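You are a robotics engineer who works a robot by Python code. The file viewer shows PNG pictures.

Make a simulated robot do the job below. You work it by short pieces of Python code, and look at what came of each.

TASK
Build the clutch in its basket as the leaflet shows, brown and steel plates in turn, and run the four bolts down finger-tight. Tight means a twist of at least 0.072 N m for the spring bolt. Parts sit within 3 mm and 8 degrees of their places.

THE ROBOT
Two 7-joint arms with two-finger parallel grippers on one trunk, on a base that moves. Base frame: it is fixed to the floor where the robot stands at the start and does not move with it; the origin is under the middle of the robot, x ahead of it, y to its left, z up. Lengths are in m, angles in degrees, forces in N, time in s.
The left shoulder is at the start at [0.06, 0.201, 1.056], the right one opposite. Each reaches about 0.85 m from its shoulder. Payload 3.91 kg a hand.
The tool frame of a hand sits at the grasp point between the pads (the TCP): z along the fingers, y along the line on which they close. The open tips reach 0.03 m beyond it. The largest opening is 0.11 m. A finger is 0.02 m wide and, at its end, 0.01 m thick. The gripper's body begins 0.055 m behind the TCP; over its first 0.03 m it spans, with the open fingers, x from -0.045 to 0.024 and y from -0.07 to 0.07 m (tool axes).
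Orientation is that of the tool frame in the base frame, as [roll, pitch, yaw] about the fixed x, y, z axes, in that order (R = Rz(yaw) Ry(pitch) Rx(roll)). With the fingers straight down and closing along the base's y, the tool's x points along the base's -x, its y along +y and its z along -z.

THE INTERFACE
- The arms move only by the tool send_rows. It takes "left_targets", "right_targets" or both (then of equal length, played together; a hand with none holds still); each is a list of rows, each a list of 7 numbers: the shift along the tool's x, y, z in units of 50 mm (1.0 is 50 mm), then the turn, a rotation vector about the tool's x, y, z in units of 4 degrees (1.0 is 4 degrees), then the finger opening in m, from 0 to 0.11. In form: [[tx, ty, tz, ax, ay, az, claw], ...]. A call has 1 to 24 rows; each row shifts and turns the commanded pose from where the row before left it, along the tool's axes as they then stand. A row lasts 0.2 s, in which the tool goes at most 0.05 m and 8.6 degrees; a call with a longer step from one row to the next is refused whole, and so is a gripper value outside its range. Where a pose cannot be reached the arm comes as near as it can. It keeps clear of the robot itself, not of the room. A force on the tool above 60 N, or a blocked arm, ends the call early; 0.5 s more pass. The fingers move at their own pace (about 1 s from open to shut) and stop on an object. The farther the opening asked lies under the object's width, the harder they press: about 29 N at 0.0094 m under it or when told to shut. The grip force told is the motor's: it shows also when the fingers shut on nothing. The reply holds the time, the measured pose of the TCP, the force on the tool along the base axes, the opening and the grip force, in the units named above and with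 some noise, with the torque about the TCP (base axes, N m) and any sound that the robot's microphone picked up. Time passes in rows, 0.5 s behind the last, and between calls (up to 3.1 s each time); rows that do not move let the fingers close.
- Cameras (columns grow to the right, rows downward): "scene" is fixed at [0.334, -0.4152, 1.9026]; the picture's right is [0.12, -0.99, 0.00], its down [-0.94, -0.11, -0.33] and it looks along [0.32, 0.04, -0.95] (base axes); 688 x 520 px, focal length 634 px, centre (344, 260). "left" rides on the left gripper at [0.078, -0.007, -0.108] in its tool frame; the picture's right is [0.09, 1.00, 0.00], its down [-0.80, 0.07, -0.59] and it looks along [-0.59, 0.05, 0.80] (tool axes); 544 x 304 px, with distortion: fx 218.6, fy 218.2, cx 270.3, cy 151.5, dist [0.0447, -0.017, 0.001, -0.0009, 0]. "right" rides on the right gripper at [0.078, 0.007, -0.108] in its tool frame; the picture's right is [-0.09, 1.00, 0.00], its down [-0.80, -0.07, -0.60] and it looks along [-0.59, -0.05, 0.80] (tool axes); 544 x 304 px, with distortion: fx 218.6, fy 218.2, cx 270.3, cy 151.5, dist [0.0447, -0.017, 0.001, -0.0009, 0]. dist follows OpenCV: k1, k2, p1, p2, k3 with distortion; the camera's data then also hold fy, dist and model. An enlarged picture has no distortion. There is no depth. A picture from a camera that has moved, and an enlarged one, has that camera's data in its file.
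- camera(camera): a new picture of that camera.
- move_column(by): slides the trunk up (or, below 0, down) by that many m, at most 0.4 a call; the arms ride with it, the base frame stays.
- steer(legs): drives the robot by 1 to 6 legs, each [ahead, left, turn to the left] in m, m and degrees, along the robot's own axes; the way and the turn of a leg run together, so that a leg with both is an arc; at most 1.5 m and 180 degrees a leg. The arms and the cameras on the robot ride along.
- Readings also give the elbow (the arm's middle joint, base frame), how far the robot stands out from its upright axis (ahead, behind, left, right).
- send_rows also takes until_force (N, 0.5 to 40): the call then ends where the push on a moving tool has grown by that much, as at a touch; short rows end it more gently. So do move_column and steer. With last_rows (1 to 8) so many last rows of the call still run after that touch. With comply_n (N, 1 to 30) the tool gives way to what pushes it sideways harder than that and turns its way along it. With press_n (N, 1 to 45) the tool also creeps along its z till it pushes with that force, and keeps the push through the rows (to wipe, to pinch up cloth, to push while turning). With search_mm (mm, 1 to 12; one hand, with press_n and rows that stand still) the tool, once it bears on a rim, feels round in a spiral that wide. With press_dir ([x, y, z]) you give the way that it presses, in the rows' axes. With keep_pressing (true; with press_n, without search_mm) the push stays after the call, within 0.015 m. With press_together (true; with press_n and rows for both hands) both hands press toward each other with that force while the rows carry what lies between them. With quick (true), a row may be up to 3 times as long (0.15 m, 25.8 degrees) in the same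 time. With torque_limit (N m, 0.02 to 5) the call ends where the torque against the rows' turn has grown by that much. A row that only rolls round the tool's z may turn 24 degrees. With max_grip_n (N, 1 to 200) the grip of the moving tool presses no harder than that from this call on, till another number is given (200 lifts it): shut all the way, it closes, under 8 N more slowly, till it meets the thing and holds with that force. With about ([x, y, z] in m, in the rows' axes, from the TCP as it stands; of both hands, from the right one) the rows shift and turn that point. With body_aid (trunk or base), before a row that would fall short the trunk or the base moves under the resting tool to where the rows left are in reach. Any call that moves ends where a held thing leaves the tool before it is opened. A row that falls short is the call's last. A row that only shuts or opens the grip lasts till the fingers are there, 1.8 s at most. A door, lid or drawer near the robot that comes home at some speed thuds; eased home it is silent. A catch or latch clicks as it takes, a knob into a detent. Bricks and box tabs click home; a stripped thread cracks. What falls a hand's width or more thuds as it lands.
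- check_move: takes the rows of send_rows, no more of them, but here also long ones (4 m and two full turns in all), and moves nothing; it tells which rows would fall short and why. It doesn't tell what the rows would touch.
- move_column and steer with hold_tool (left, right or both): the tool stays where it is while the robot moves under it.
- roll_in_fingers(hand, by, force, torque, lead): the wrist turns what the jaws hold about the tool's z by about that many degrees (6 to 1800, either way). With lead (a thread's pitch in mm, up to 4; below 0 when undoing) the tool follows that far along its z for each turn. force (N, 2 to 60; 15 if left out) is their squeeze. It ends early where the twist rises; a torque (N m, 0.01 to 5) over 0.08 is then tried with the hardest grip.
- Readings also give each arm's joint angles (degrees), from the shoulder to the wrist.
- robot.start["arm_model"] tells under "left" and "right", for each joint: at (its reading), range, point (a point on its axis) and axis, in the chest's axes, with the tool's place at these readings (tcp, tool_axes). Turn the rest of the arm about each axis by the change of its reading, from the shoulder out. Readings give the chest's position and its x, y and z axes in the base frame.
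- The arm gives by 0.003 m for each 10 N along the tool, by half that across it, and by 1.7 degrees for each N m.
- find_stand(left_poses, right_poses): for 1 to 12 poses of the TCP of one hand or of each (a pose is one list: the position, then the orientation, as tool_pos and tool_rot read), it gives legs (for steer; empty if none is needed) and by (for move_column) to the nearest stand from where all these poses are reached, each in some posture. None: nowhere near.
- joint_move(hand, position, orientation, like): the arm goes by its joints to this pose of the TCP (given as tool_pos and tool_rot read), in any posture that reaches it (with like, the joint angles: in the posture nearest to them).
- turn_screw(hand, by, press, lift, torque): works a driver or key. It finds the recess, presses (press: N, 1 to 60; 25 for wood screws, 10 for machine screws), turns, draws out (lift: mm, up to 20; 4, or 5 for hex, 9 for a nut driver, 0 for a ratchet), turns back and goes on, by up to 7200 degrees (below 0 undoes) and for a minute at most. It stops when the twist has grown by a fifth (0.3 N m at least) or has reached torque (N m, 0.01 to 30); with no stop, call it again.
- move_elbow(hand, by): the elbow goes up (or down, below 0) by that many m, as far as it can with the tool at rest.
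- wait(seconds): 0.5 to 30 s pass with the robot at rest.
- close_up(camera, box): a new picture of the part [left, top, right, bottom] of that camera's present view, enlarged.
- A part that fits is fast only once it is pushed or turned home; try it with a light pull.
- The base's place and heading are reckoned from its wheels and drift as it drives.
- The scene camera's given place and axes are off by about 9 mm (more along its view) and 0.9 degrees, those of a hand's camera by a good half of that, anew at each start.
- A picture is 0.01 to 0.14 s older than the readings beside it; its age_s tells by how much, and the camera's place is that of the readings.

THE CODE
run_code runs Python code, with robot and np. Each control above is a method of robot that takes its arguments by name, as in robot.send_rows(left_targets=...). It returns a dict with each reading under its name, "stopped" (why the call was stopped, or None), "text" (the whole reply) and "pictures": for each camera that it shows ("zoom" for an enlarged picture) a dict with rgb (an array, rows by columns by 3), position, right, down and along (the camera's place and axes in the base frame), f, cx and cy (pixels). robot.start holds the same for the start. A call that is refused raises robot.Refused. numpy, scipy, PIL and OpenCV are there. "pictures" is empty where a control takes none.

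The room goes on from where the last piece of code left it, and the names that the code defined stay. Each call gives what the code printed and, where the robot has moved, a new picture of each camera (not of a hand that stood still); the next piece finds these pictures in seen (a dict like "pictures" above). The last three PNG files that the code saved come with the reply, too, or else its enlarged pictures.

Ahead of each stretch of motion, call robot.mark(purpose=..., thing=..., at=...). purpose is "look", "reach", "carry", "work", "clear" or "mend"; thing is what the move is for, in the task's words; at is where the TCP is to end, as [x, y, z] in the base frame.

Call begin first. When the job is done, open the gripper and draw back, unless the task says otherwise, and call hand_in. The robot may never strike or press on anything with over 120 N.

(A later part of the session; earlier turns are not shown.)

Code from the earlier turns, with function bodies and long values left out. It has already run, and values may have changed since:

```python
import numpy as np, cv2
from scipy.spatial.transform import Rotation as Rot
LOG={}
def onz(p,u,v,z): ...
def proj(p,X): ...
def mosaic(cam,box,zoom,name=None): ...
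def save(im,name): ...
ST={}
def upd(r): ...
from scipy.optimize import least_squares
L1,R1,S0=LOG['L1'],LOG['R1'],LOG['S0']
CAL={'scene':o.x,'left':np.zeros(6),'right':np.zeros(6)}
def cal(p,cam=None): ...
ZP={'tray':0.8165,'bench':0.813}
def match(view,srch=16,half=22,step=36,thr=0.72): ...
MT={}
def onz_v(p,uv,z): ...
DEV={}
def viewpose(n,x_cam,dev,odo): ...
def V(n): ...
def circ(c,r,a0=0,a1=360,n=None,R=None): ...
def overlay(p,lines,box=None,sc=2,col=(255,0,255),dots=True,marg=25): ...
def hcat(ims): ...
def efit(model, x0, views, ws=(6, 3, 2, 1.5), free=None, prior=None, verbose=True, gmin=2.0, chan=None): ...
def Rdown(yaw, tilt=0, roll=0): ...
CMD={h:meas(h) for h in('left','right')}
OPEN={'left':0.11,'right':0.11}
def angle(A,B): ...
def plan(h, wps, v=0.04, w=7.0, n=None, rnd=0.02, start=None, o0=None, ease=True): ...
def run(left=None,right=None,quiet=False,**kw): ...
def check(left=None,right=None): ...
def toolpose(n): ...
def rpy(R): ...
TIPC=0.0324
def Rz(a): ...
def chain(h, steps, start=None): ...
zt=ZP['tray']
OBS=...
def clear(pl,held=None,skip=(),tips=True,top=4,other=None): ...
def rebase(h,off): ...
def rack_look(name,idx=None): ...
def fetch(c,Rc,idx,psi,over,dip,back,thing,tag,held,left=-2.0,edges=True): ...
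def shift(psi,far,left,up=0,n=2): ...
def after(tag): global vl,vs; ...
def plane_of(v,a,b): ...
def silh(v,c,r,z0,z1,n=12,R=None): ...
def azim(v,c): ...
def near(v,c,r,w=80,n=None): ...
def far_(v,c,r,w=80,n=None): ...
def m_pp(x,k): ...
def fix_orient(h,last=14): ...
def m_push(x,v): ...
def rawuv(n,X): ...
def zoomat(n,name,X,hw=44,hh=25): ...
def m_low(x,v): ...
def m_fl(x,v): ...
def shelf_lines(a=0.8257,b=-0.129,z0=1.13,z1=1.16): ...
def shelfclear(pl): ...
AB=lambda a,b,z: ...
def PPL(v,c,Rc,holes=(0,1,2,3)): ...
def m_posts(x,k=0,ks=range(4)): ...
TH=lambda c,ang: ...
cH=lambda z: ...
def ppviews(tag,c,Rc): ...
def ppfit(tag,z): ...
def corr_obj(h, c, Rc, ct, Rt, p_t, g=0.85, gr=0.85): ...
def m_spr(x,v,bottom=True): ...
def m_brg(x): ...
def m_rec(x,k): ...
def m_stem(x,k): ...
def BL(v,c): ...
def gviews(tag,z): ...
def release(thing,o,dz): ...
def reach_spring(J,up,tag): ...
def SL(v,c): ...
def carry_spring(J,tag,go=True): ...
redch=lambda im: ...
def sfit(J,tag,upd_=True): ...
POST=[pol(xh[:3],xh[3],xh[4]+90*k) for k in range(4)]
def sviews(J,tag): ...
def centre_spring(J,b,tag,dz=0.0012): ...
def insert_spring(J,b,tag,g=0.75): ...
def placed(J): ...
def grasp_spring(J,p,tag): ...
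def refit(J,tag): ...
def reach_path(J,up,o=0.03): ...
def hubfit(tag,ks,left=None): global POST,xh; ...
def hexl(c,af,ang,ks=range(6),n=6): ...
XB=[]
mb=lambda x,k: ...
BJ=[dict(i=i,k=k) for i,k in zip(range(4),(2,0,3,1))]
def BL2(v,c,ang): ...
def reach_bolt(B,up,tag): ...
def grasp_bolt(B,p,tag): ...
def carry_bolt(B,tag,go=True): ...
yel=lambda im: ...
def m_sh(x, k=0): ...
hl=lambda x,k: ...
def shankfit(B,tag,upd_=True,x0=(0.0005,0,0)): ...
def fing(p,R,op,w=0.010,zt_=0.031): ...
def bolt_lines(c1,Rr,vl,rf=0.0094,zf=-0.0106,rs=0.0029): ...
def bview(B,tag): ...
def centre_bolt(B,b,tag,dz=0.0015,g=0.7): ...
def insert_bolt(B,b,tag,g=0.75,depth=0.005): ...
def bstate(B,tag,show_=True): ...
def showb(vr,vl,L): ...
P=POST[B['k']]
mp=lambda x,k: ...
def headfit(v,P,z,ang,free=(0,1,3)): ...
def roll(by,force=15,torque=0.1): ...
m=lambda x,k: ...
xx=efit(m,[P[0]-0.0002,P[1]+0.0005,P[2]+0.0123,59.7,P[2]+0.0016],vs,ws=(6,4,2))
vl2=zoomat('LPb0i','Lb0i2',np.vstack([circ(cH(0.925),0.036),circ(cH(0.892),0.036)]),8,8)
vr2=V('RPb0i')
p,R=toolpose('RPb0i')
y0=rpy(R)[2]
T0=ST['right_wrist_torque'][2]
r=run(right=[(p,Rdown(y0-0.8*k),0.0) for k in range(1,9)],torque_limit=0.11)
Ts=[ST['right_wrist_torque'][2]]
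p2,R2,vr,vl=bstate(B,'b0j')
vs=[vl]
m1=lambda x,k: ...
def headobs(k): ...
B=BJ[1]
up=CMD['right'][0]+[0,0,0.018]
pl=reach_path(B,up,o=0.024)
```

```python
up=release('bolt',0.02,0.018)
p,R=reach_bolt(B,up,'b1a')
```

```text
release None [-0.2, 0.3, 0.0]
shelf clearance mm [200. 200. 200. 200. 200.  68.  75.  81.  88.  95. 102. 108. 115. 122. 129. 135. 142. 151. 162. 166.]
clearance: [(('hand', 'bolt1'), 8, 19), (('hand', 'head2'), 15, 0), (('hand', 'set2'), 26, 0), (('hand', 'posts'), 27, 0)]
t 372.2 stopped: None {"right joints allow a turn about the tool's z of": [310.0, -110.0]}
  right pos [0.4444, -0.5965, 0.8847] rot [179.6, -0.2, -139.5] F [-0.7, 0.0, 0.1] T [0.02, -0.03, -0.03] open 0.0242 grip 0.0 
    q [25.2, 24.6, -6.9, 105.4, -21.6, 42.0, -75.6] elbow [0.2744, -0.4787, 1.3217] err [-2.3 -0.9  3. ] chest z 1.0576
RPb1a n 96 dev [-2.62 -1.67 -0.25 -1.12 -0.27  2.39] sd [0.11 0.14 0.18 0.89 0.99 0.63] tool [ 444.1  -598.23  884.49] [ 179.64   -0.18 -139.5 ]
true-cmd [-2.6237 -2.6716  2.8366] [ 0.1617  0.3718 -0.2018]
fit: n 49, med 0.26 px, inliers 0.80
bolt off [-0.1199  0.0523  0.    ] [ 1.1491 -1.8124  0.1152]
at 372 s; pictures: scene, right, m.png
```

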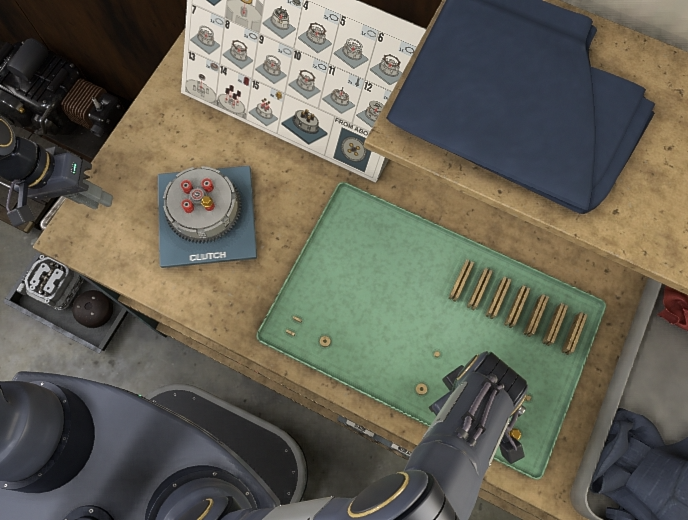

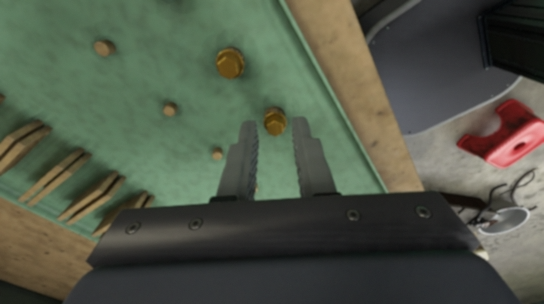

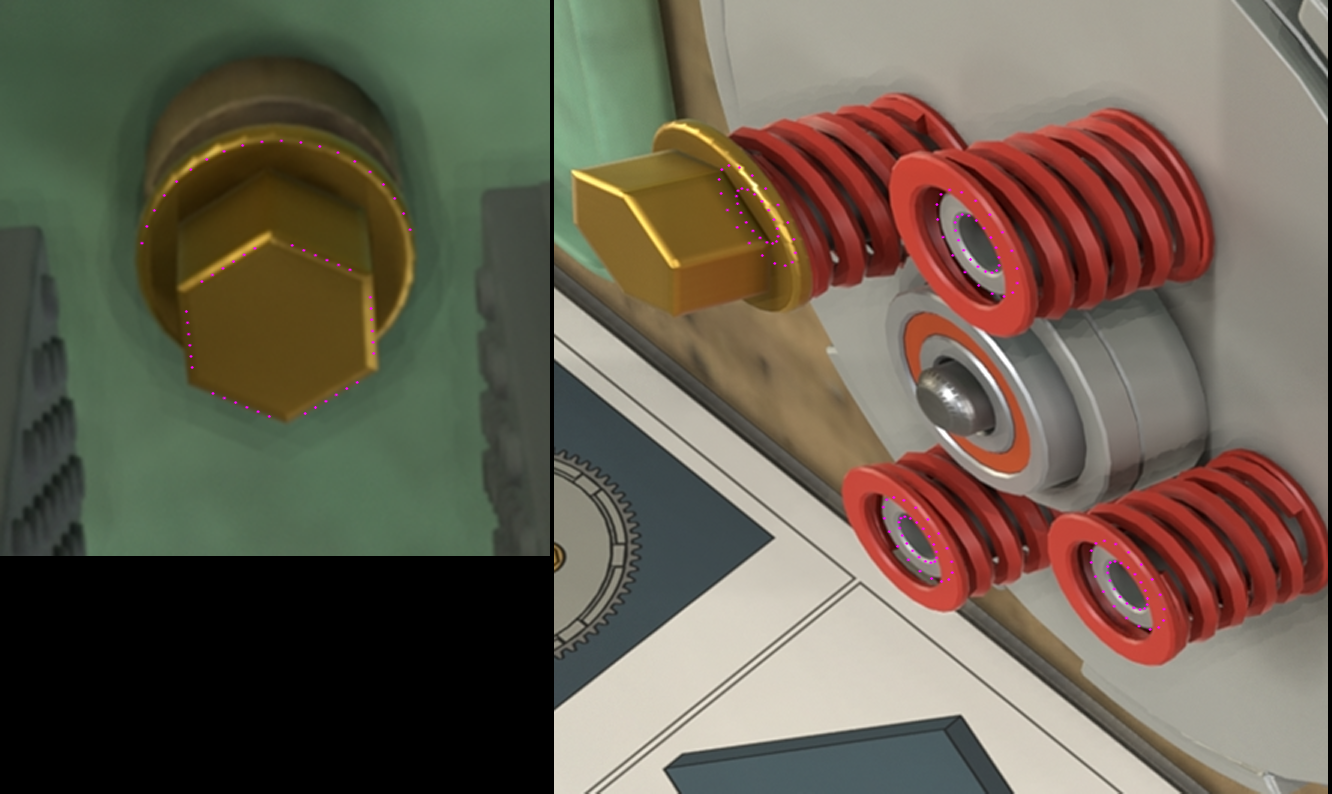

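```python
def part_orient(R,g=0.7):
    R0=CMD['right'][1];CMD['right']=(CMD['right'][0],Rot.from_rotvec(g*Rot.from_matrix(R@R0.T).as_rotvec()).as_matrix()@R0)
part_orient(R);B['c']=XB[B['i']][:3].copy()
im=hubfit('b1',(0,1,3),'Lb1a')
p,R=grasp_bolt(B,p,'b1b')
```

```text
fit: n 92, med 0.39 px, inliers 0.88
hub moved [-0.2886  0.3716] -0.596257275116912
before closing [-0.2125 -0.7645  0.4555]
t 374.9 stopped: None {'left_mean force': [0.0, -0.03, 0.42], 'right_mean force': [0.11, -0.63, 2.19], "right joints allow a turn about the tool's z of": [310.0, -110.0]}
  right pos [0.4479, -0.5945, 0.8689] rot [180.0, -0.2, -139.0] F [0.3, -1.6, 1.9] T [-0.06, -0.01, 0.03] open 0.0115 grip 22.3 
    q [25.0, 26.6, -7.3, 105.9, -22.5, 39.2, -74.7] elbow [0.2827, -0.4833, 1.3181] err [1.2 1.1 0.2] chest z 1.0577
RPb1b n 82 dev [-2.21 -1.25 -0.17 -1.23 -0.51  2.31] sd [0.1  0.11 0.2  0.97 1.01 0.59] tool [ 447.12 -595.45  869.56] [ 179.86   -0.27 -138.97]
true-cmd [0.3932 0.1057 0.9058] tips over flange 2.8062945811131446
fit: n 35, med 0.33 px, inliers 0.71
moved [ 0.452   0.0645 -0.0004] [0.     0.     1.0806]
in hand [-1.1396 -0.1385 26.0793]
at 375 s; pictures: scene, right, m.png
```

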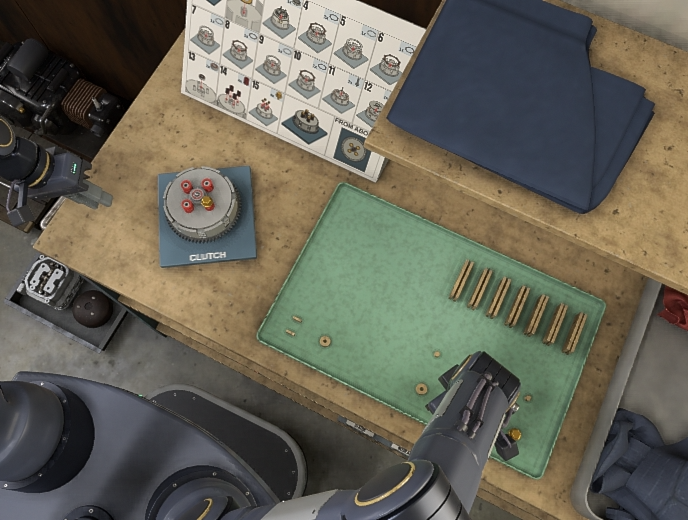

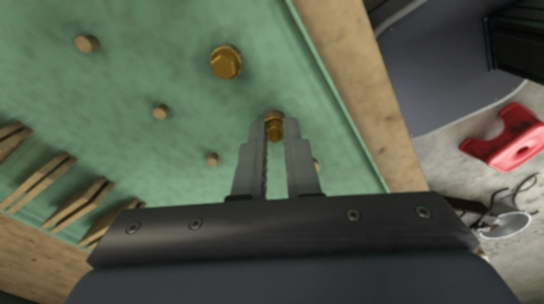

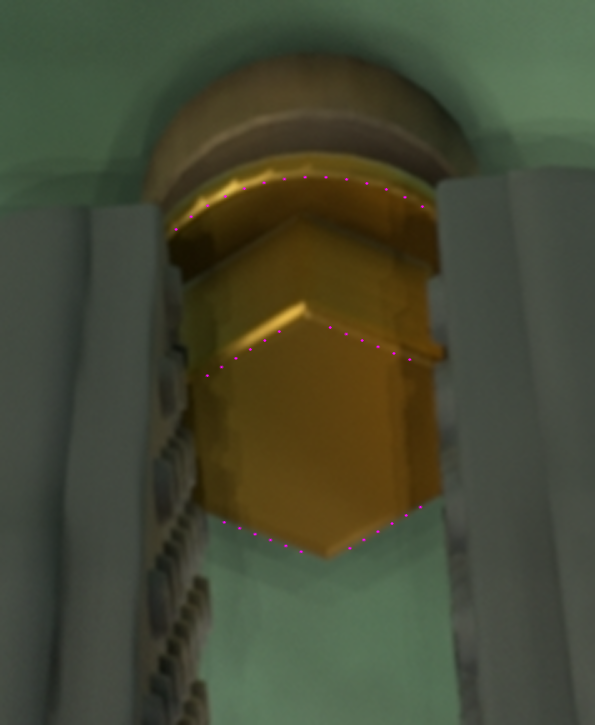

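```python
def debias(B,R): B['pt']=B['pt']+[0.0009,0,-0.0002];B['Rt']=R.T@Rz(rpy(R@B['Rt'])[2])
debias(B,R)
pl=carry_bolt(B,'b1c',go=False);check(right=pl)
rebase('right',np.array([0,0.0012,0]))
b,Rc=carry_bolt(B,'b1c')
```

```text
clearance: [(('held', 'posts'), 5, 20), (('held', 'set0'), 7, 20), (('held', 'head2'), 10, 16), (('held', 'brg2'), 15, 20), (('held', 'pp2'), 15, 20), (('hand', 'set0'), 19, 20)]
shelf clearance mm [166. 154. 146. 138. 130. 122. 113. 105.  97.  89.  81.  73.  65. 200. 200. 200. 200. 200. 200. 200. 200.]
right 21 rows: every row is in reach
clearance: [(('held', 'posts'), 5, 20), (('held', 'set0'), 7, 20), (('held', 'head2'), 10, 16), (('held', 'brg2'), 15, 20), (('held', 'pp2'), 15, 20), (('hand', 'set0'), 19, 20)]
shelf clearance mm [166. 155. 146. 138. 130. 122. 114. 105.  97.  89.  81.  73.  65. 200. 200. 200. 200. 200. 200. 200. 200.]
t 380.1 stopped: None {"right joints allow a turn about the tool's z of": [210.0, -170.0]}
  right pos [0.7499, -0.1093, 0.9597] rot [179.9, -0.1, -139.1] F [0.3, 0.2, -0.2] T [0.0, 0.01, 0.01] open 0.0115 grip 22.3 
    q [-36.0, 65.2, 5.1, 54.6, -21.1, 74.4, -13.1] elbow [0.4819, -0.2509, 1.2509] err [ 0.4 -0.2 -4.2] chest z 1.0566
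tip by tool [-0.6172 -0.0559  1.4673] axis [-0.2104  0.052 ] F [0.3, 0.2, -0.2] T [0.0, 0.01, 0.01] yaw 220.98134578439007 tool [-0.9327 -0.0326 49.5469]
at 380 s; pictures: scene, right, m.png
```

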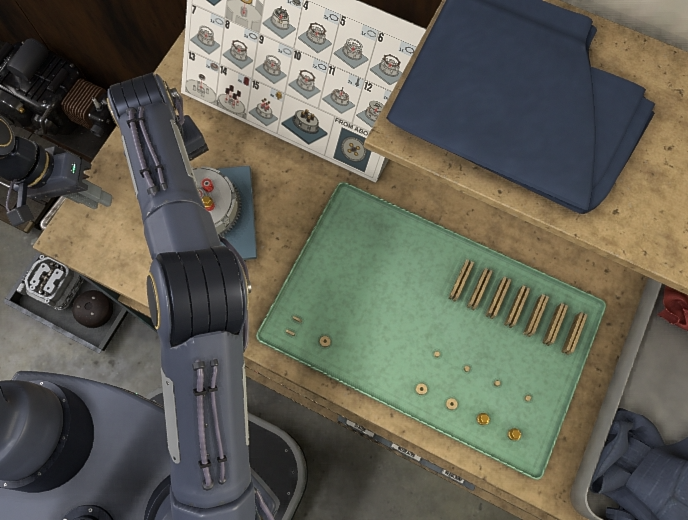

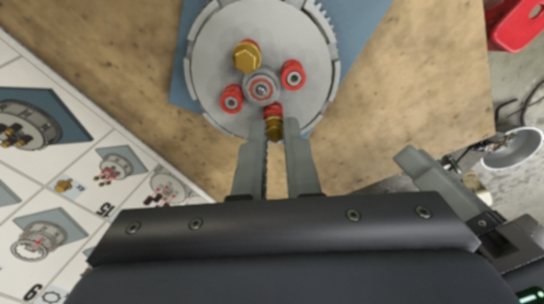

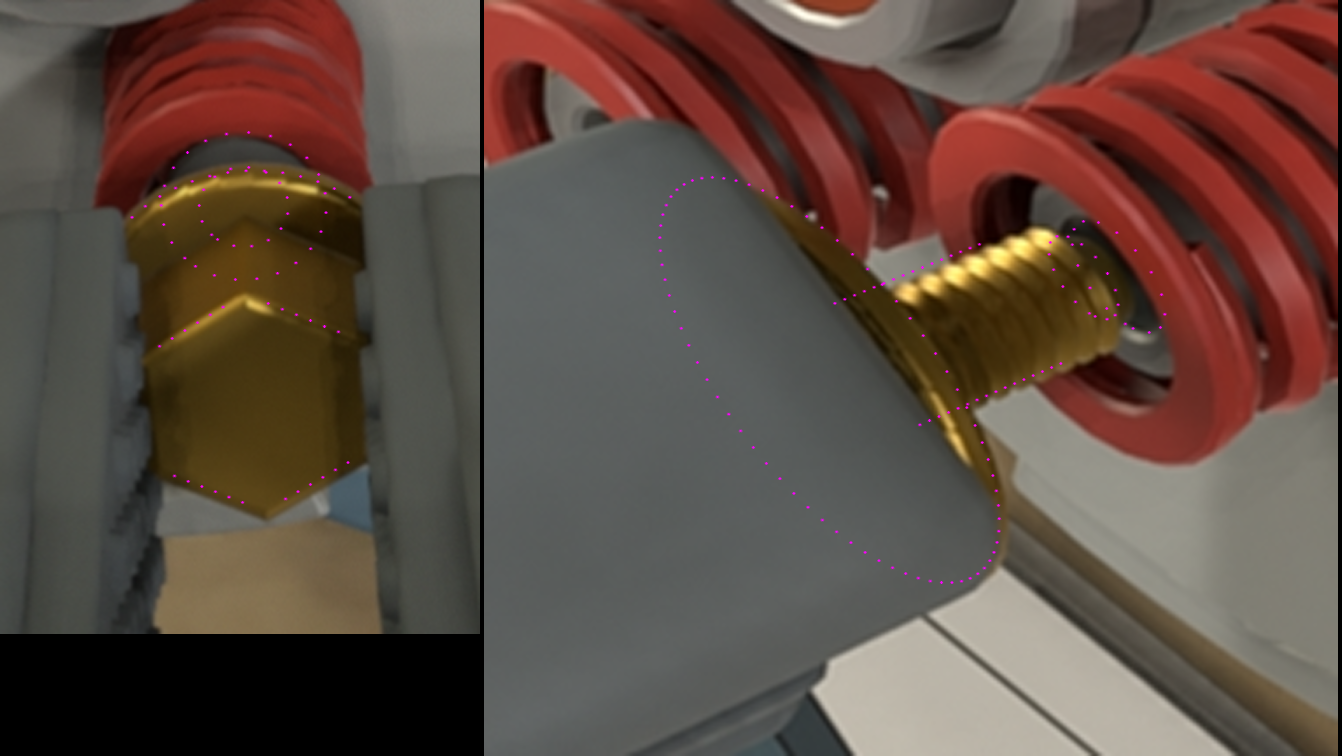

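```python
def insert_bolt(B,b,tag,g=0.75):
    P=POST[B['k']];R_=CMD['right'][1];p0=CMD['right'][0]+(P-b)*[g,g,0];h=b[2]-P[2]
    pl=chain('right',[(p0+[0,0,-0.2*h],R_,0,1),(p0+[0,0,-h-0.002],R_,0,2),(p0+[0,0,-h-0.0085],R_,0,4)])
    robot.mark(purpose='carry',thing='bolt',at=[float(x) for x in p0+[0,0,-h-0.0057]])
    r=run(right=pl,until_force=3);b,Rc=bview(B,tag)
    CMD['right']=(toolpose('RP'+tag)[0] if r['stopped'] else CMD['right'][0],R_);return b,Rc
b,Rc=insert_bolt(B,b+[0.0002,0.0002,0],'b1e')
```

```text
t 382.3 stopped: stopped in row 7 (right hand): the force on the tool changed by as much as was asked; the commanded pose now lies on the row's line, as far along as the tool got {"right joints allow a turn about the tool's z of": [210.0, -170.0], 'stopped in row 7 (right hand)': "the force on the tool changed by as much as was asked; the commanded pose now lies on the row's line, as far along as the tool got"}
  right pos [0.7498, -0.1089, 0.954] rot [-180.0, -0.3, -139.2] F [1.1, -2.0, 0.1] T [-0.1, 0.04, -0.02] open 0.0115 grip 22.2 
    q [-36.0, 65.8, 5.0, 54.9, -21.2, 73.7, -13.0] elbow [0.4798, -0.2497, 1.2467] err [0. 0. 0.] chest z 1.0566
tip by tool [-0.5252  0.1001 -5.6487] axis [-0.1415  0.1617] F [1.1, -2.0, 0.1] T [-0.1, 0.04, -0.02] yaw 220.98421493959322 tool [-0.7829  0.2155 42.4311]
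at 382 s; pictures: scene, right, m.png
```

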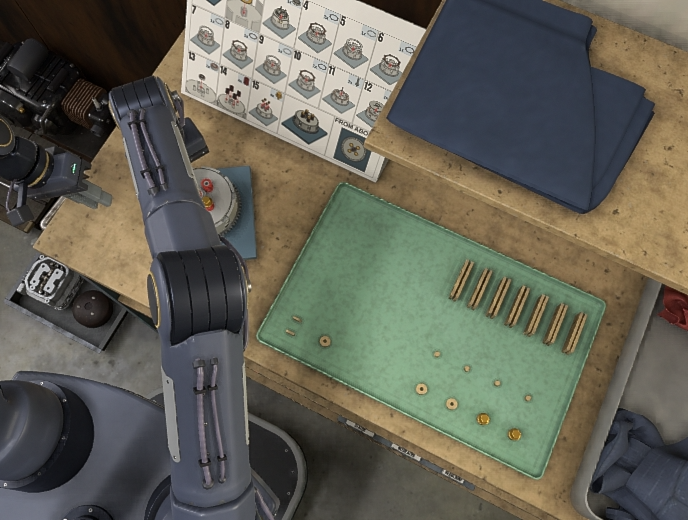

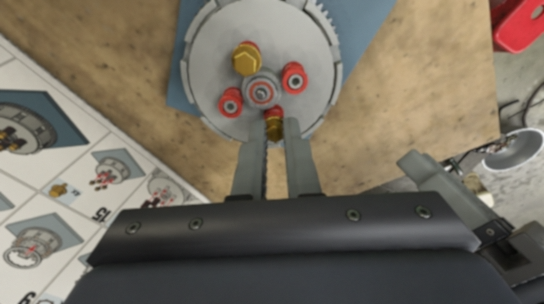

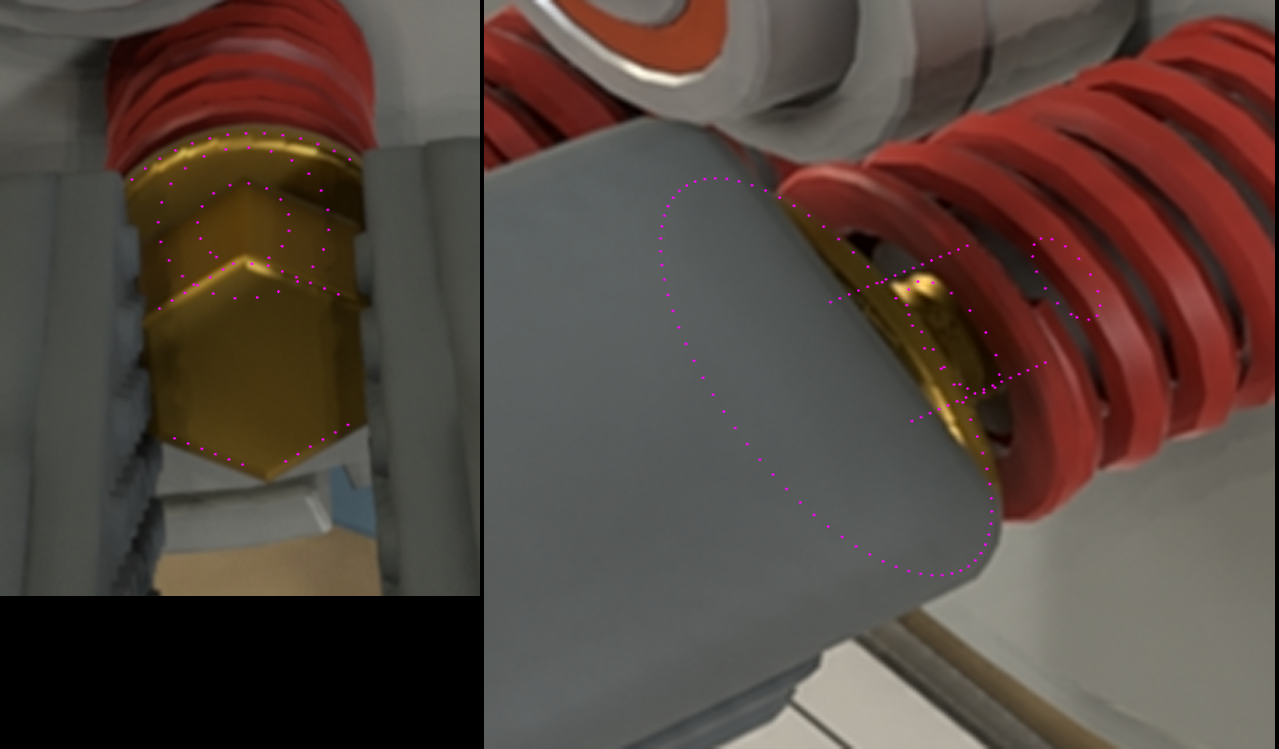

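```python
P=POST[B['k']];robot.mark(purpose='work',thing='bolt',at=[float(x) for x in CMD['right'][0]-[0,0,0.004]])
upd(robot.check_move(right_targets=[[0,0,0,0,0,0,0.0]])) if False else None
r=roll(720)
p,R,vr,vl=bstate(B,'b1h')
def headfit2(vs,P,z,ang):
    m=lambda x,k:hexl([x[0],x[1],x[2]],0.0121,x[3],ks=range(6))+[near(vs[k],[x[0],x[1],x[2]-0.0106],0.0094,70,20)]
    return m
showb(vr,vl,[circ(P+[0,0,0.0039],0.0094,0,355,60),circ(P+[0,0,0.0145],0.007,0,355,40)])
```

```text
stopped: None
['t: 418.5', 'right_tool_pos: [0.7491, -0.1105, 0.9531]', 'right_tool_rot: [-179.6, 0.0, 40.1]', 'right_force: [0.2, 0.1, -0.2]', 'right_mean force: [0.62, 0.42, -0.36]', 'right_wrist_torque: [-0.01, 0.04, 0.01]', 'right_opening: 0.0196', 'right_grasp_force: 0.1', 'right_joint angles: [-51.2, 68.9, -30.9, 55.4, 13.4, 71.9, 150.9]', 'right_elbow: [0.4579, -0.1725, 1.2568]', 'fingers rolled: 720.0', 'strokes: 5']
t 418.5 tool-post [-0.09  0.17 40.85] rpy [-179.71   -0.07   40.27] F [0.2, 0.1, -0.2] T [-0.01, 0.04, 0.01] open 0.0196 q7 150.9
at 419 s; pictures: scene, right, m.png
```

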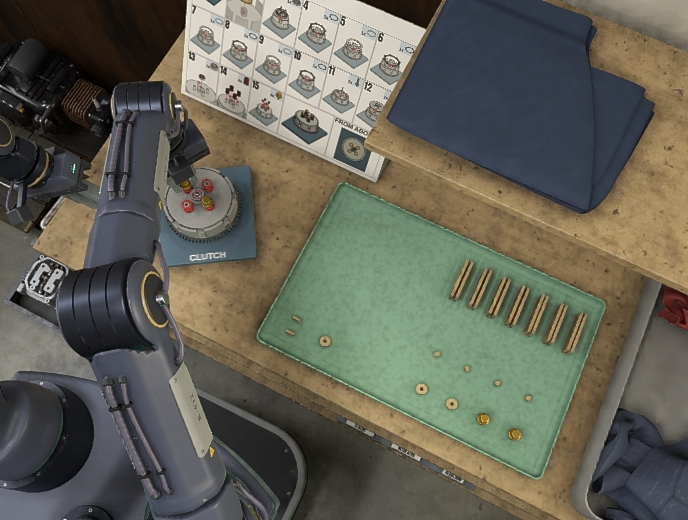

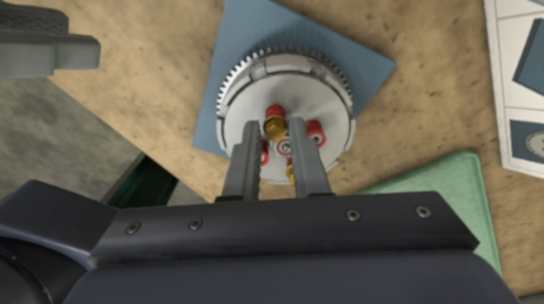

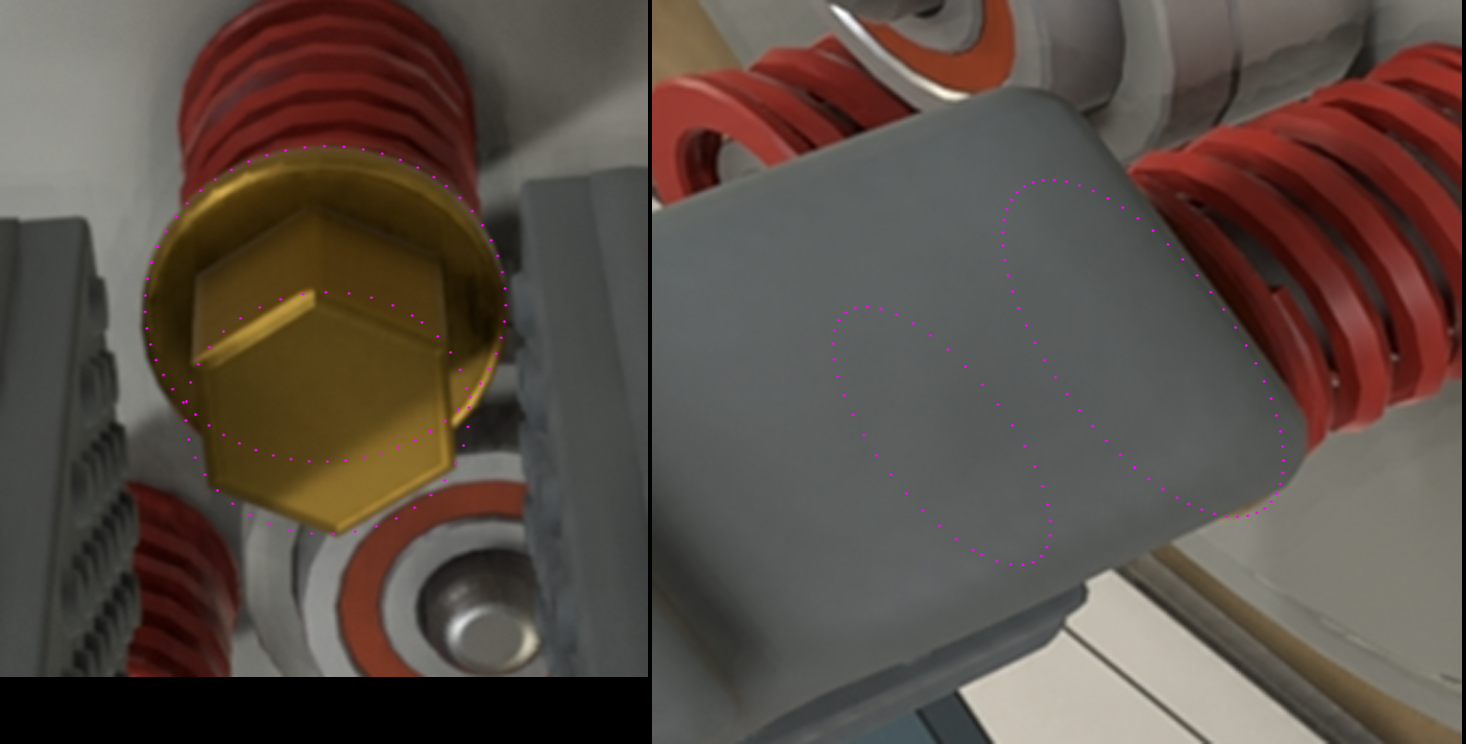

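```python
r=roll(1080)
p,R,vr,vl=bstate(B,'b1i')
def seatfit(B,vs,ang):
    P=POST[B['k']];m=lambda x,k:hexl([x[0],x[1],x[2]],0.0121,x[3],ks=range(6))+[near(vs[k],[x[0],x[1],x[2]-0.0106],0.0094,70,20)]
    xx=efit(m,[P[0],P[1],P[2]+0.0124,ang],vs,ws=(8,4,2));print('head top over post',(xx[:3]-P)*1e3,'ang',xx[3]%60)
    save(hcat([overlay(vs[k],m(xx,k),sc=2.4,marg=60) for k in range(len(vs))]),'m');return xx
xx=seatfit(B,[vr,vl],rpy(R)[2]+90)
```

```text
stopped: the twist at the wrist rose to the torque asked for
['t: 469.9', 'right_tool_pos: [0.7507, -0.1116, 0.9511]', 'right_tool_rot: [-179.9, -0.9, 85.8]', 'right_force: [-0.4, 0.7, 0.4]', 'right_mean force: [0.23, -0.03, -0.29]', 'right_wrist_torque: [-0.01, 0.01, -0.01]', 'right_opening: 0.0197', 'right_grasp_force: 0.0', 'right_joint angles: [-47.2, 67.1, -21.7, 55.5, 5.1, 71.0, 109.2]', 'right_elbow: [0.4634, -0.1924, 1.2596]', 'fingers rolled: 682.0', 'strokes: 6', 'stopped: the twist at the wrist rose to the torque asked for']
t 469.9 tool-post [ 0.52  0.23 40.29] rpy [-179.82   -0.94   85.83] F [-0.4, 0.7, 0.4] T [-0.01, 0.01, -0.01] open 0.0197 q7 109.2
fit: n 84, med 0.34 px, inliers 0.70
head top over post [ 0.441   0.2005 12.5265] ang 59.21722226937402
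at 470 s; pictures: scene, right, m.png
```

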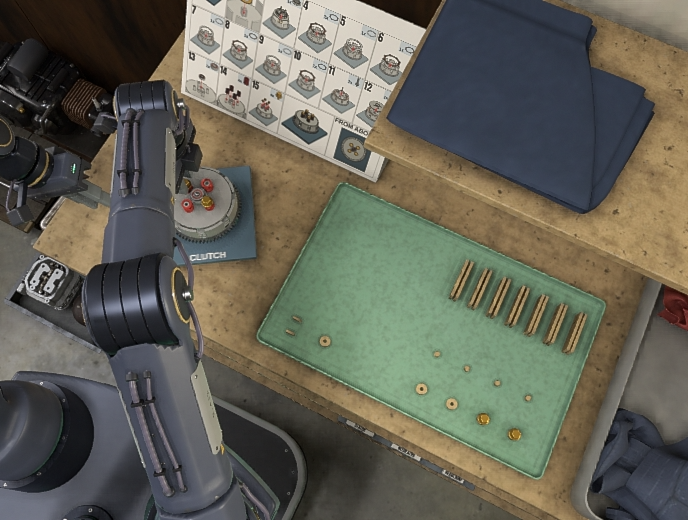

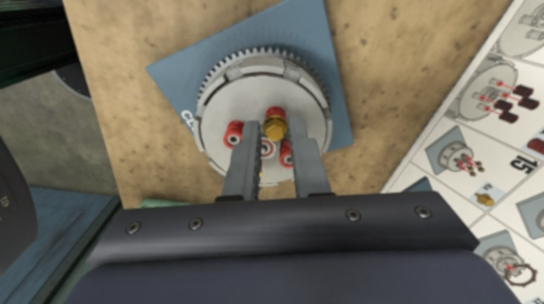

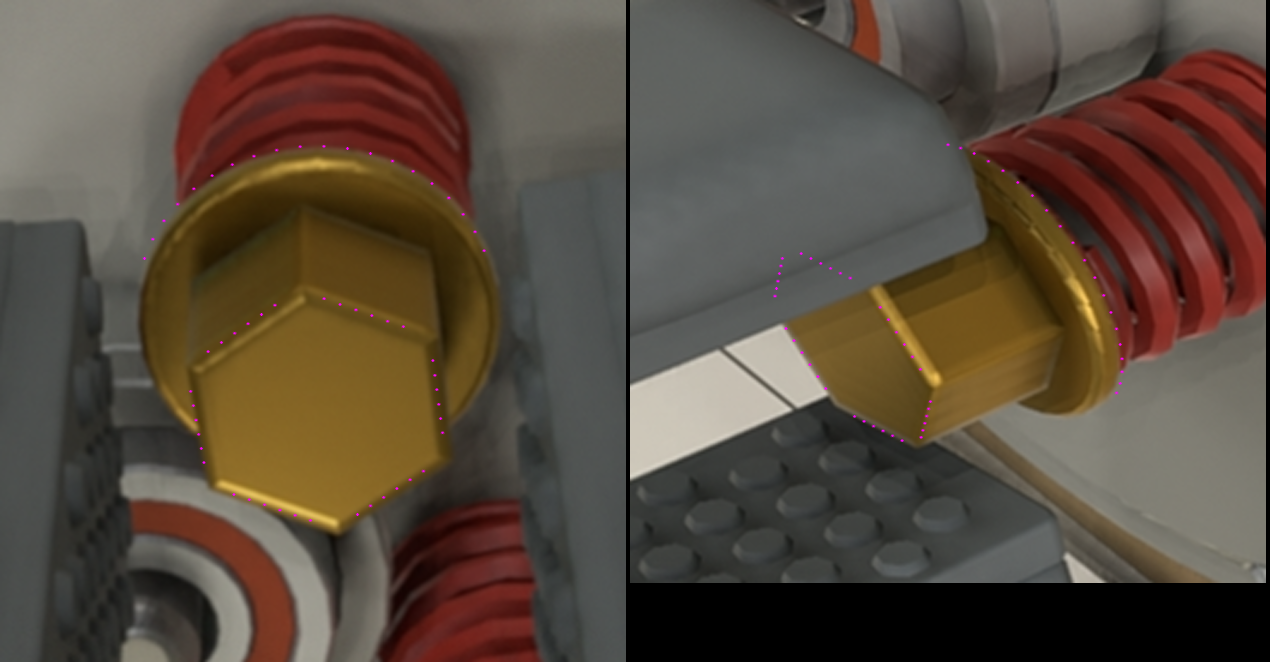

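```python
def leave_to(Bold,Bnew,p,R,tag):
    headobs(Bold['k']);CMD['right']=(p,R);OPEN['right']=0.02;up=p+[0,0,0.017]
    pl0=reach_path(Bnew,up,o=0.024);clear(pl0,other='left');check(right=[(up,R,0.02)]+pl0)
    robot.mark(purpose='clear',thing='bolt',at=[float(x) for x in up])
    r=run(right=plan('right',[(up,R,0.02)],n=2,ease=False),quiet=True)
    rebase('right',np.array([-0.001,-0.001,0.001]))
    return reach_bolt(Bnew,CMD['right'][0],tag)
Bo,B=B,BJ[2];p,R=leave_to(Bo,B,p,R,'b2a')
```

```text
clearance: [(('hand', 'bolt2'), 8, 20), (('hand', 'head0'), 14, 0), (('hand', 'head2'), 14, 2), (('hand', 'set0'), 24, 0)]
right 22 rows: every row is in reach
shelf clearance mm [200. 200. 200. 200. 200. 200.  65.  72.  79.  86.  93. 100. 107. 114. 121. 128. 135. 142. 151. 161. 165.]
clearance: [(('hand', 'bolt2'), 8, 20), (('hand', 'head0'), 15, 0), (('hand', 'head2'), 15, 2), (('hand', 'set1'), 25, 0)]
t 475.8 stopped: None {"right joints allow a turn about the tool's z of": [320.0, -100.0]}
  right pos [0.4276, -0.6484, 0.8809] rot [-179.7, -0.2, -139.3] F [-0.1, 0.1, -0.3] T [-0.01, -0.03, 0.02] open 0.0225 grip 0.1 
    q [32.6, 27.0, -5.8, 98.2, -19.2, 43.8, -84.6] elbow [0.2721, -0.4952, 1.312] err [-0.4 -1.  -0.8] chest z 1.0556
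RPb2a n 70 dev [-0.97 -1.91 -0.07 -2.58 -0.16 -0.21] sd [0.11 0.12 0.15 0.87 0.97 0.57] tool [ 427.94 -650.38  879.92] [-179.75   -0.15 -139.33]
true-cmd [-0.1128 -2.9354 -1.7339] [-0.2844 -0.0458 -0.0291]
fit: n 55, med 0.33 px, inliers 0.73
bolt off [0.2891 0.0201 0.    ] [ 2.9784  0.7584 -0.1703]
at 476 s; pictures: scene, right, m.png
```

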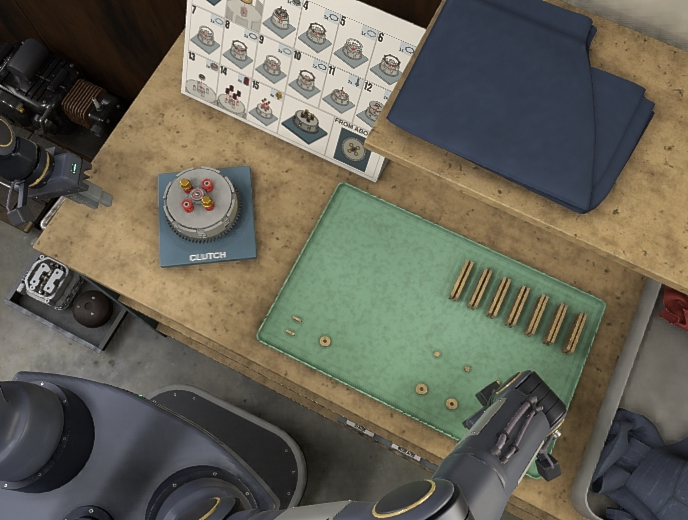

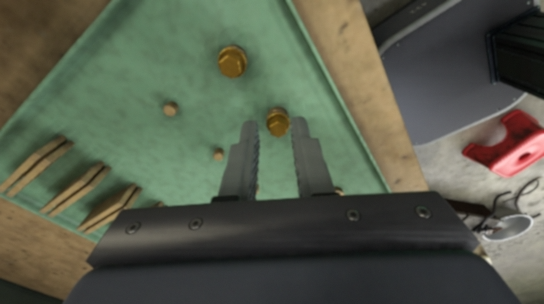

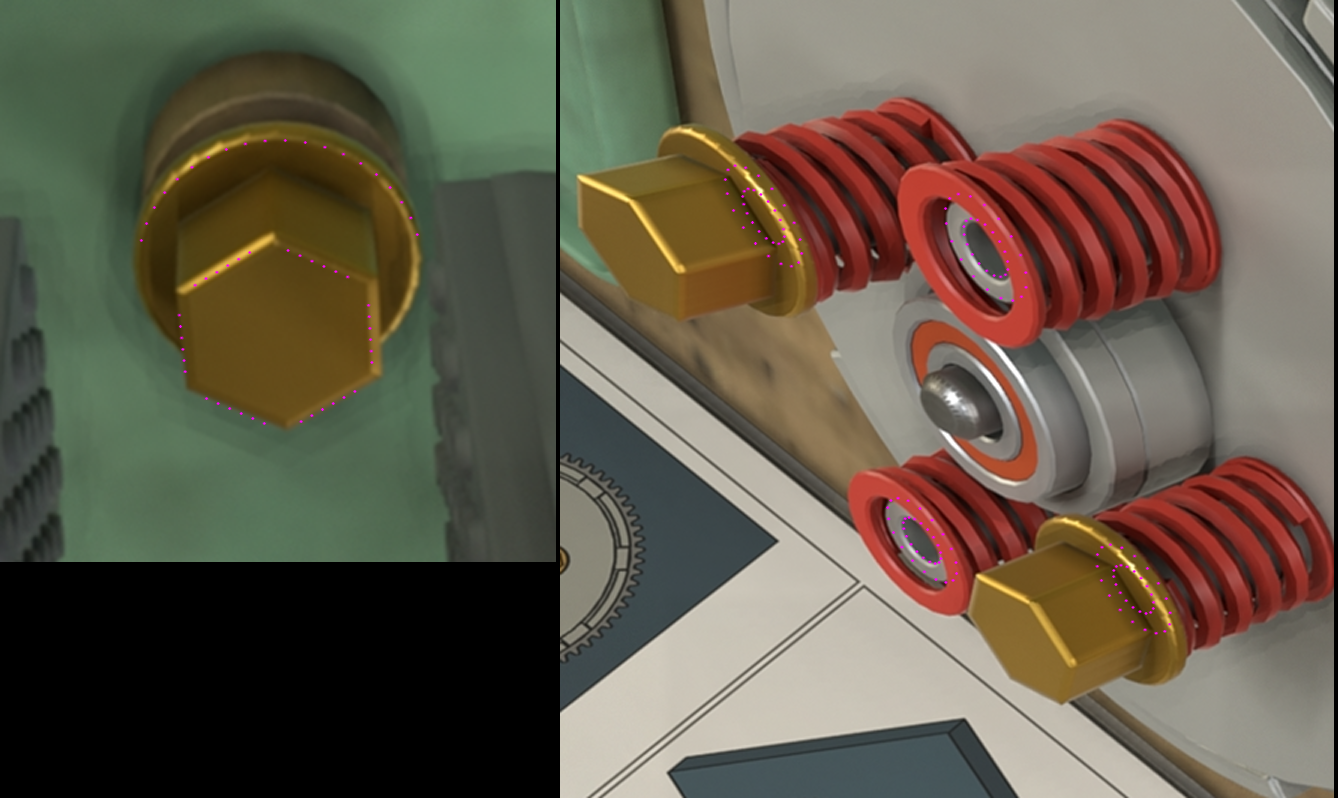

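```python
part_orient(R,0.5);B['c']=XB[B['i']][:3].copy()
im=hubfit('b2',(1,3),'Lb2a')
p,R=grasp_bolt(B,p,'b2b')
```

```text
fit: n 65, med 0.35 px, inliers 0.88
hub moved [ 0.2436 -0.0451] -0.4617462420548648
before closing [-0.9459  0.7736 -1.9155]
t 477.9 stopped: None {'left_mean force': [-0.03, 0.26, 0.09], 'right_mean force': [-1.94, 0.84, 0.17], "right joints allow a turn about the tool's z of": [320.0, -110.0]}
  right pos [0.4286, -0.6447, 0.8689] rot [179.9, -0.1, -139.3] F [-0.7, 2.3, 0.0] T [0.05, 0.06, 0.0] open 0.0116 grip 23.1 
    q [32.7, 28.5, -6.0, 98.7, -19.4, 42.2, -84.2] elbow [0.2761, -0.5027, 1.3042] err [0.6 2.7 0.2] chest z 1.0556
RPb2b n 69 dev [-0.2  -2.81  0.08 -3.57 -0.7   2.6 ] sd [0.1  0.11 0.2  1.05 1.06 0.62] tool [ 428.88 -647.75  867.09] [-179.95   -0.06 -139.26]
true-cmd [ 0.83   -0.3065 -1.5688] tips over flange 0.33127222403106504
fit: n 32, med 0.61 px, inliers 0.59
moved [ 0.865  -0.2359  0.0007] [0.     0.     0.3464]
in hand [-1.0963  0.0489 23.6079]
at 478 s; pictures: scene, right, m.png
```

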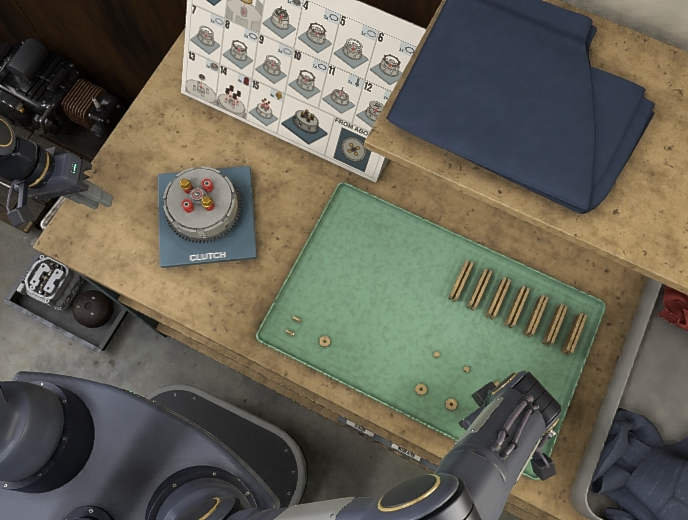

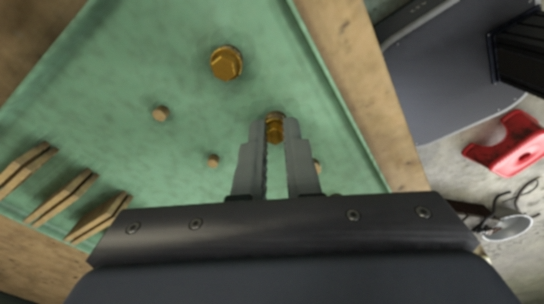

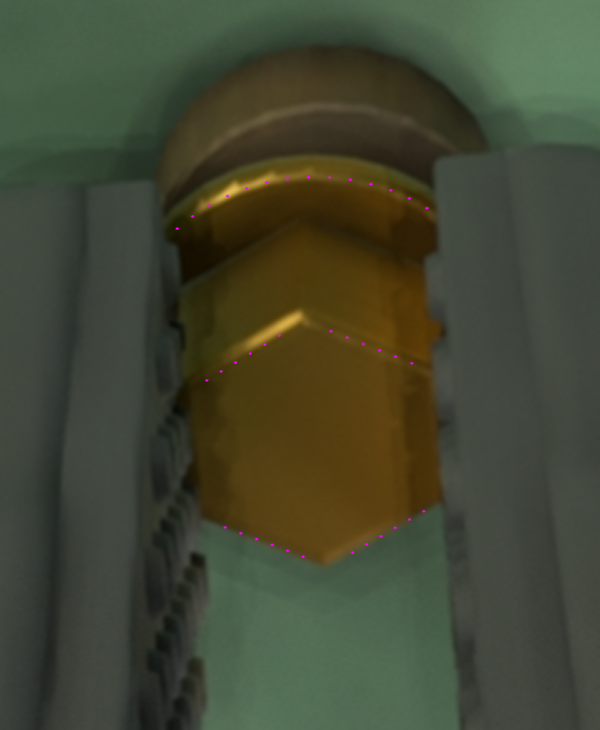

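```python
mosaic('scene',[250,175,615,485],2,'Stray');a,b_=V('Stray'),V('S0')
def patch(v,c,z,h=0.02,s=0.0004):
    g=np.arange(-h,h,s);X,Y=np.meshgrid(g,g);uv=proj(v,np.stack([c[0]+X.ravel(),c[1]+Y.ravel(),np.full(X.size,z)],1))
    im=cv2.cvtColor(v['rgb'],cv2.COLOR_RGB2GRAY).astype(np.float32);im=cv2.GaussianBlur(im,(0,0),1.5 if v is b_ else 0.8)
    return cv2.remap(im,(uv[:,0]-.5).reshape(X.shape).astype(np.float32),(uv[:,1]-.5).reshape(X.shape).astype(np.float32),cv2.INTER_LINEAR)
for nm,c_,z in [('peg0',onz(V('Ssb'),313,385,zt+0.006),zt+0.006),('peg1',onz(V('Ssb'),492,472,zt+0.006),zt+0.006),('tray far corner',onz(b_,1100+150,725-350+0,zt),zt),('tray left corner',[0.545,-0.27,0],zt),('tray right',[0.56,-0.84,0],zt),('bench',[0.80,-0.25,0],ZP['bench']),('bench2',[0.62,-0.05,0],ZP['bench'])]:
    A,Bp=patch(b_,c_,z),patch(a,c_,z);w=cv2.createHanningWindow(A.shape,cv2.CV_32F);(dx,dy),q=cv2.phaseCorrelate(A-A.mean(),Bp-Bp.mean(),w);print(nm,np.round(c_[:2],3),round(dx*0.4,2),round(dy*0.4,2),round(q,2))
```

```text
peg0 [ 0.527 -0.565] -0.59 0.63 1.0
peg1 [ 0.509 -0.617] -0.61 0.59 0.77
tray far corner [ 0.826 -0.369] -0.35 0.15 0.66
tray left corner [ 0.545 -0.27 ] -0.06 0.64 0.48
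tray right [ 0.56 -0.84] -0.2 0.05 0.68
bench [ 0.8  -0.25] 0.3 -0.01 0.63
bench2 [ 0.62 -0.05] 20.0 20.0 0.0
at 478 s; pictures: 2519_zoom.png, 2520_zoom.png, 2521_zoom.png
```

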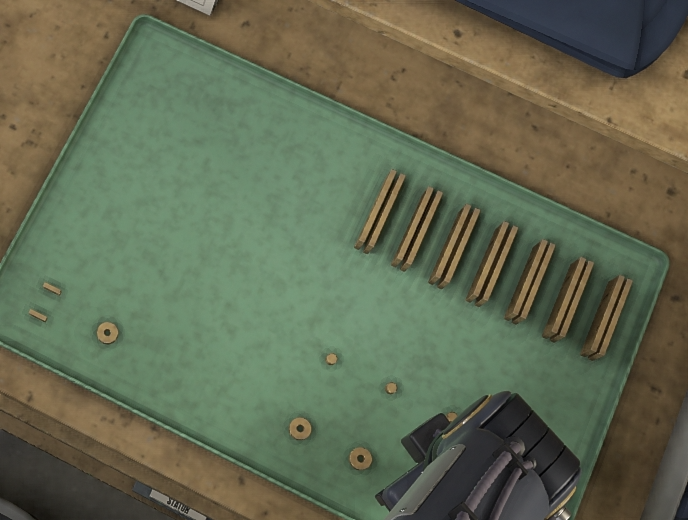

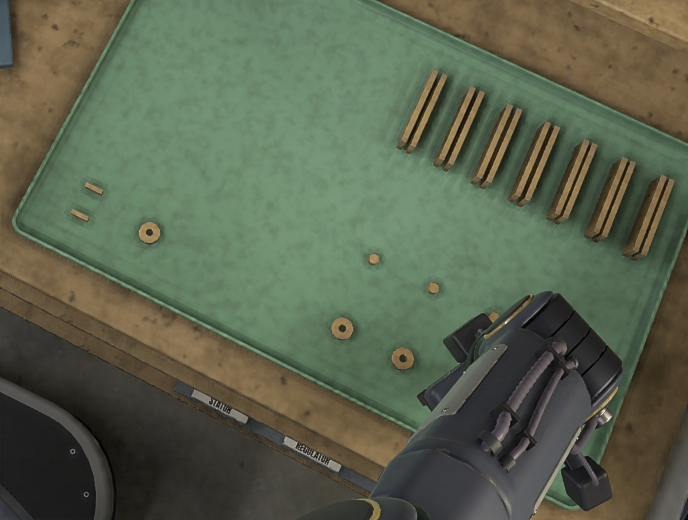

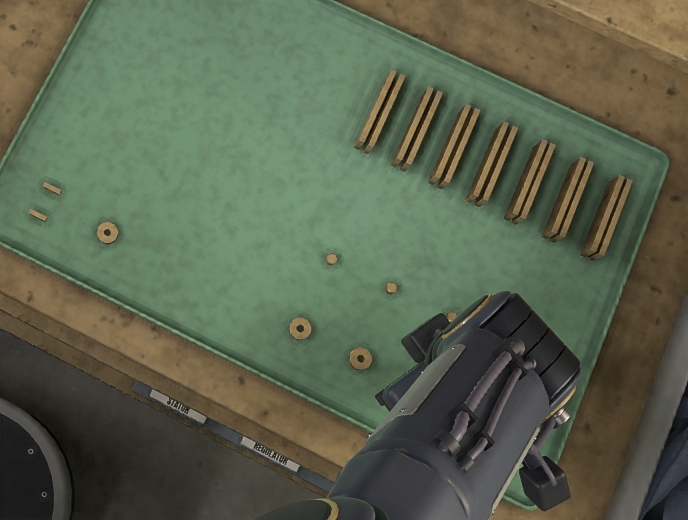

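```python
def trayfit(name):
    mosaic('scene',[150,150,615,485],3,name);v=V(name);M=match(v,srch=8,thr=0.7)
    zz=np.array([ZP['tray'],ZP['bench']])[M[:,4].astype(int)];X=onz_v(cal(S0),M[:,:2],zz)[:,:2];Y=onz_v(v,M[:,2:4],zz)[:,:2];out=[]
    for k in(0,1):
        s=M[:,4]==k;C=np.array([0.55,-0.55])
        f=lambda q:((X[s]-C)@np.array([[0,q[2]],[-q[2],0]])+q[:2]-(Y[s]-X[s])).ravel()*1e3
        o=least_squares(f,np.zeros(3),loss='cauchy',f_scale=0.15,x_scale=0.001);out.append(o.x);print(('tray','bench')[k],s.sum(),o.x*[1e3,1e3,57.3],np.median(abs(o.fun)))
    return out[0]-out[1]
TRAYD=trayfit('Stray2');print(TRAYD*[1e3,1e3,57.3])
def traymove(X):
    X=np.array(X,float);X[...,:2]+=(X[...,:2]-[0.55,-0.55])@np.array([[0,TRAYD[2]],[-TRAYD[2],0]])+TRAYD[:2];return X
def locate(n,verbose=True,it=1):
    for k in range(it+1):
        M=MT[n];zz=np.array([ZP['tray'],ZP['bench']])[M[:,4].astype(int)];X=onz_v(cal(S0),M[:,:2],zz)
        s=M[:,4]==0;X[s]=traymove(X[s])
        def f(d):
            e=((onz_v(viewpose(n,CAL[LOG[n]['cam']],d,CAL['odo']),M[:,2:4],zz)-X)[:,:2]/0.00012).ravel()
            return np.r_[e/np.sqrt(1+(e/2)**2)**0.9*0.7,d/np.r_[[0.0006]*3,[0.0015]*3]]
        o=least_squares(f,DEV.get(n,np.zeros(6)),x_scale=0.001);DEV[n]=o.x
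        if k<it and len(M)<60: MT[n]=match(V(n),srch=8,step=20,thr=0.8)
        else: break
    sd=np.sqrt(np.diag(np.linalg.inv(o.jac.T@o.jac)));p,R=toolpose(n)
    if verbose: print(n,'n',len(M),'dev',np.round(o.x*1e3,2),'sd',np.round(sd*1e3,2),'tool',np.round(p*1e3,2),np.round(rpy(R),2))
    return p,R
pold=toolpose('RPb2b')[0];DEV.pop('RPb2b');p,R=locate('RPb2b');print((p-pold)*1e3)
```

```text
tray 128 [-0.4925  0.4894 -0.1432] 0.06768287746390467
bench 144 [ 0.0097 -0.0343 -0.0027] 0.04018339559236404
[-0.5022  0.5236 -0.1406]
RPb2b n 69 dev [-0.99 -2.05  0.08 -3.11 -0.69  0.81] sd [0.1  0.11 0.19 1.05 1.04 0.6 ] tool [ 428.12 -647.01  867.09] [-179.97   -0.04 -139.36]
[-0.7632  0.7377  0.0074]
at 478 s; pictures: 2528_zoom.png, 2529_zoom.png, 2530_zoom.png
```

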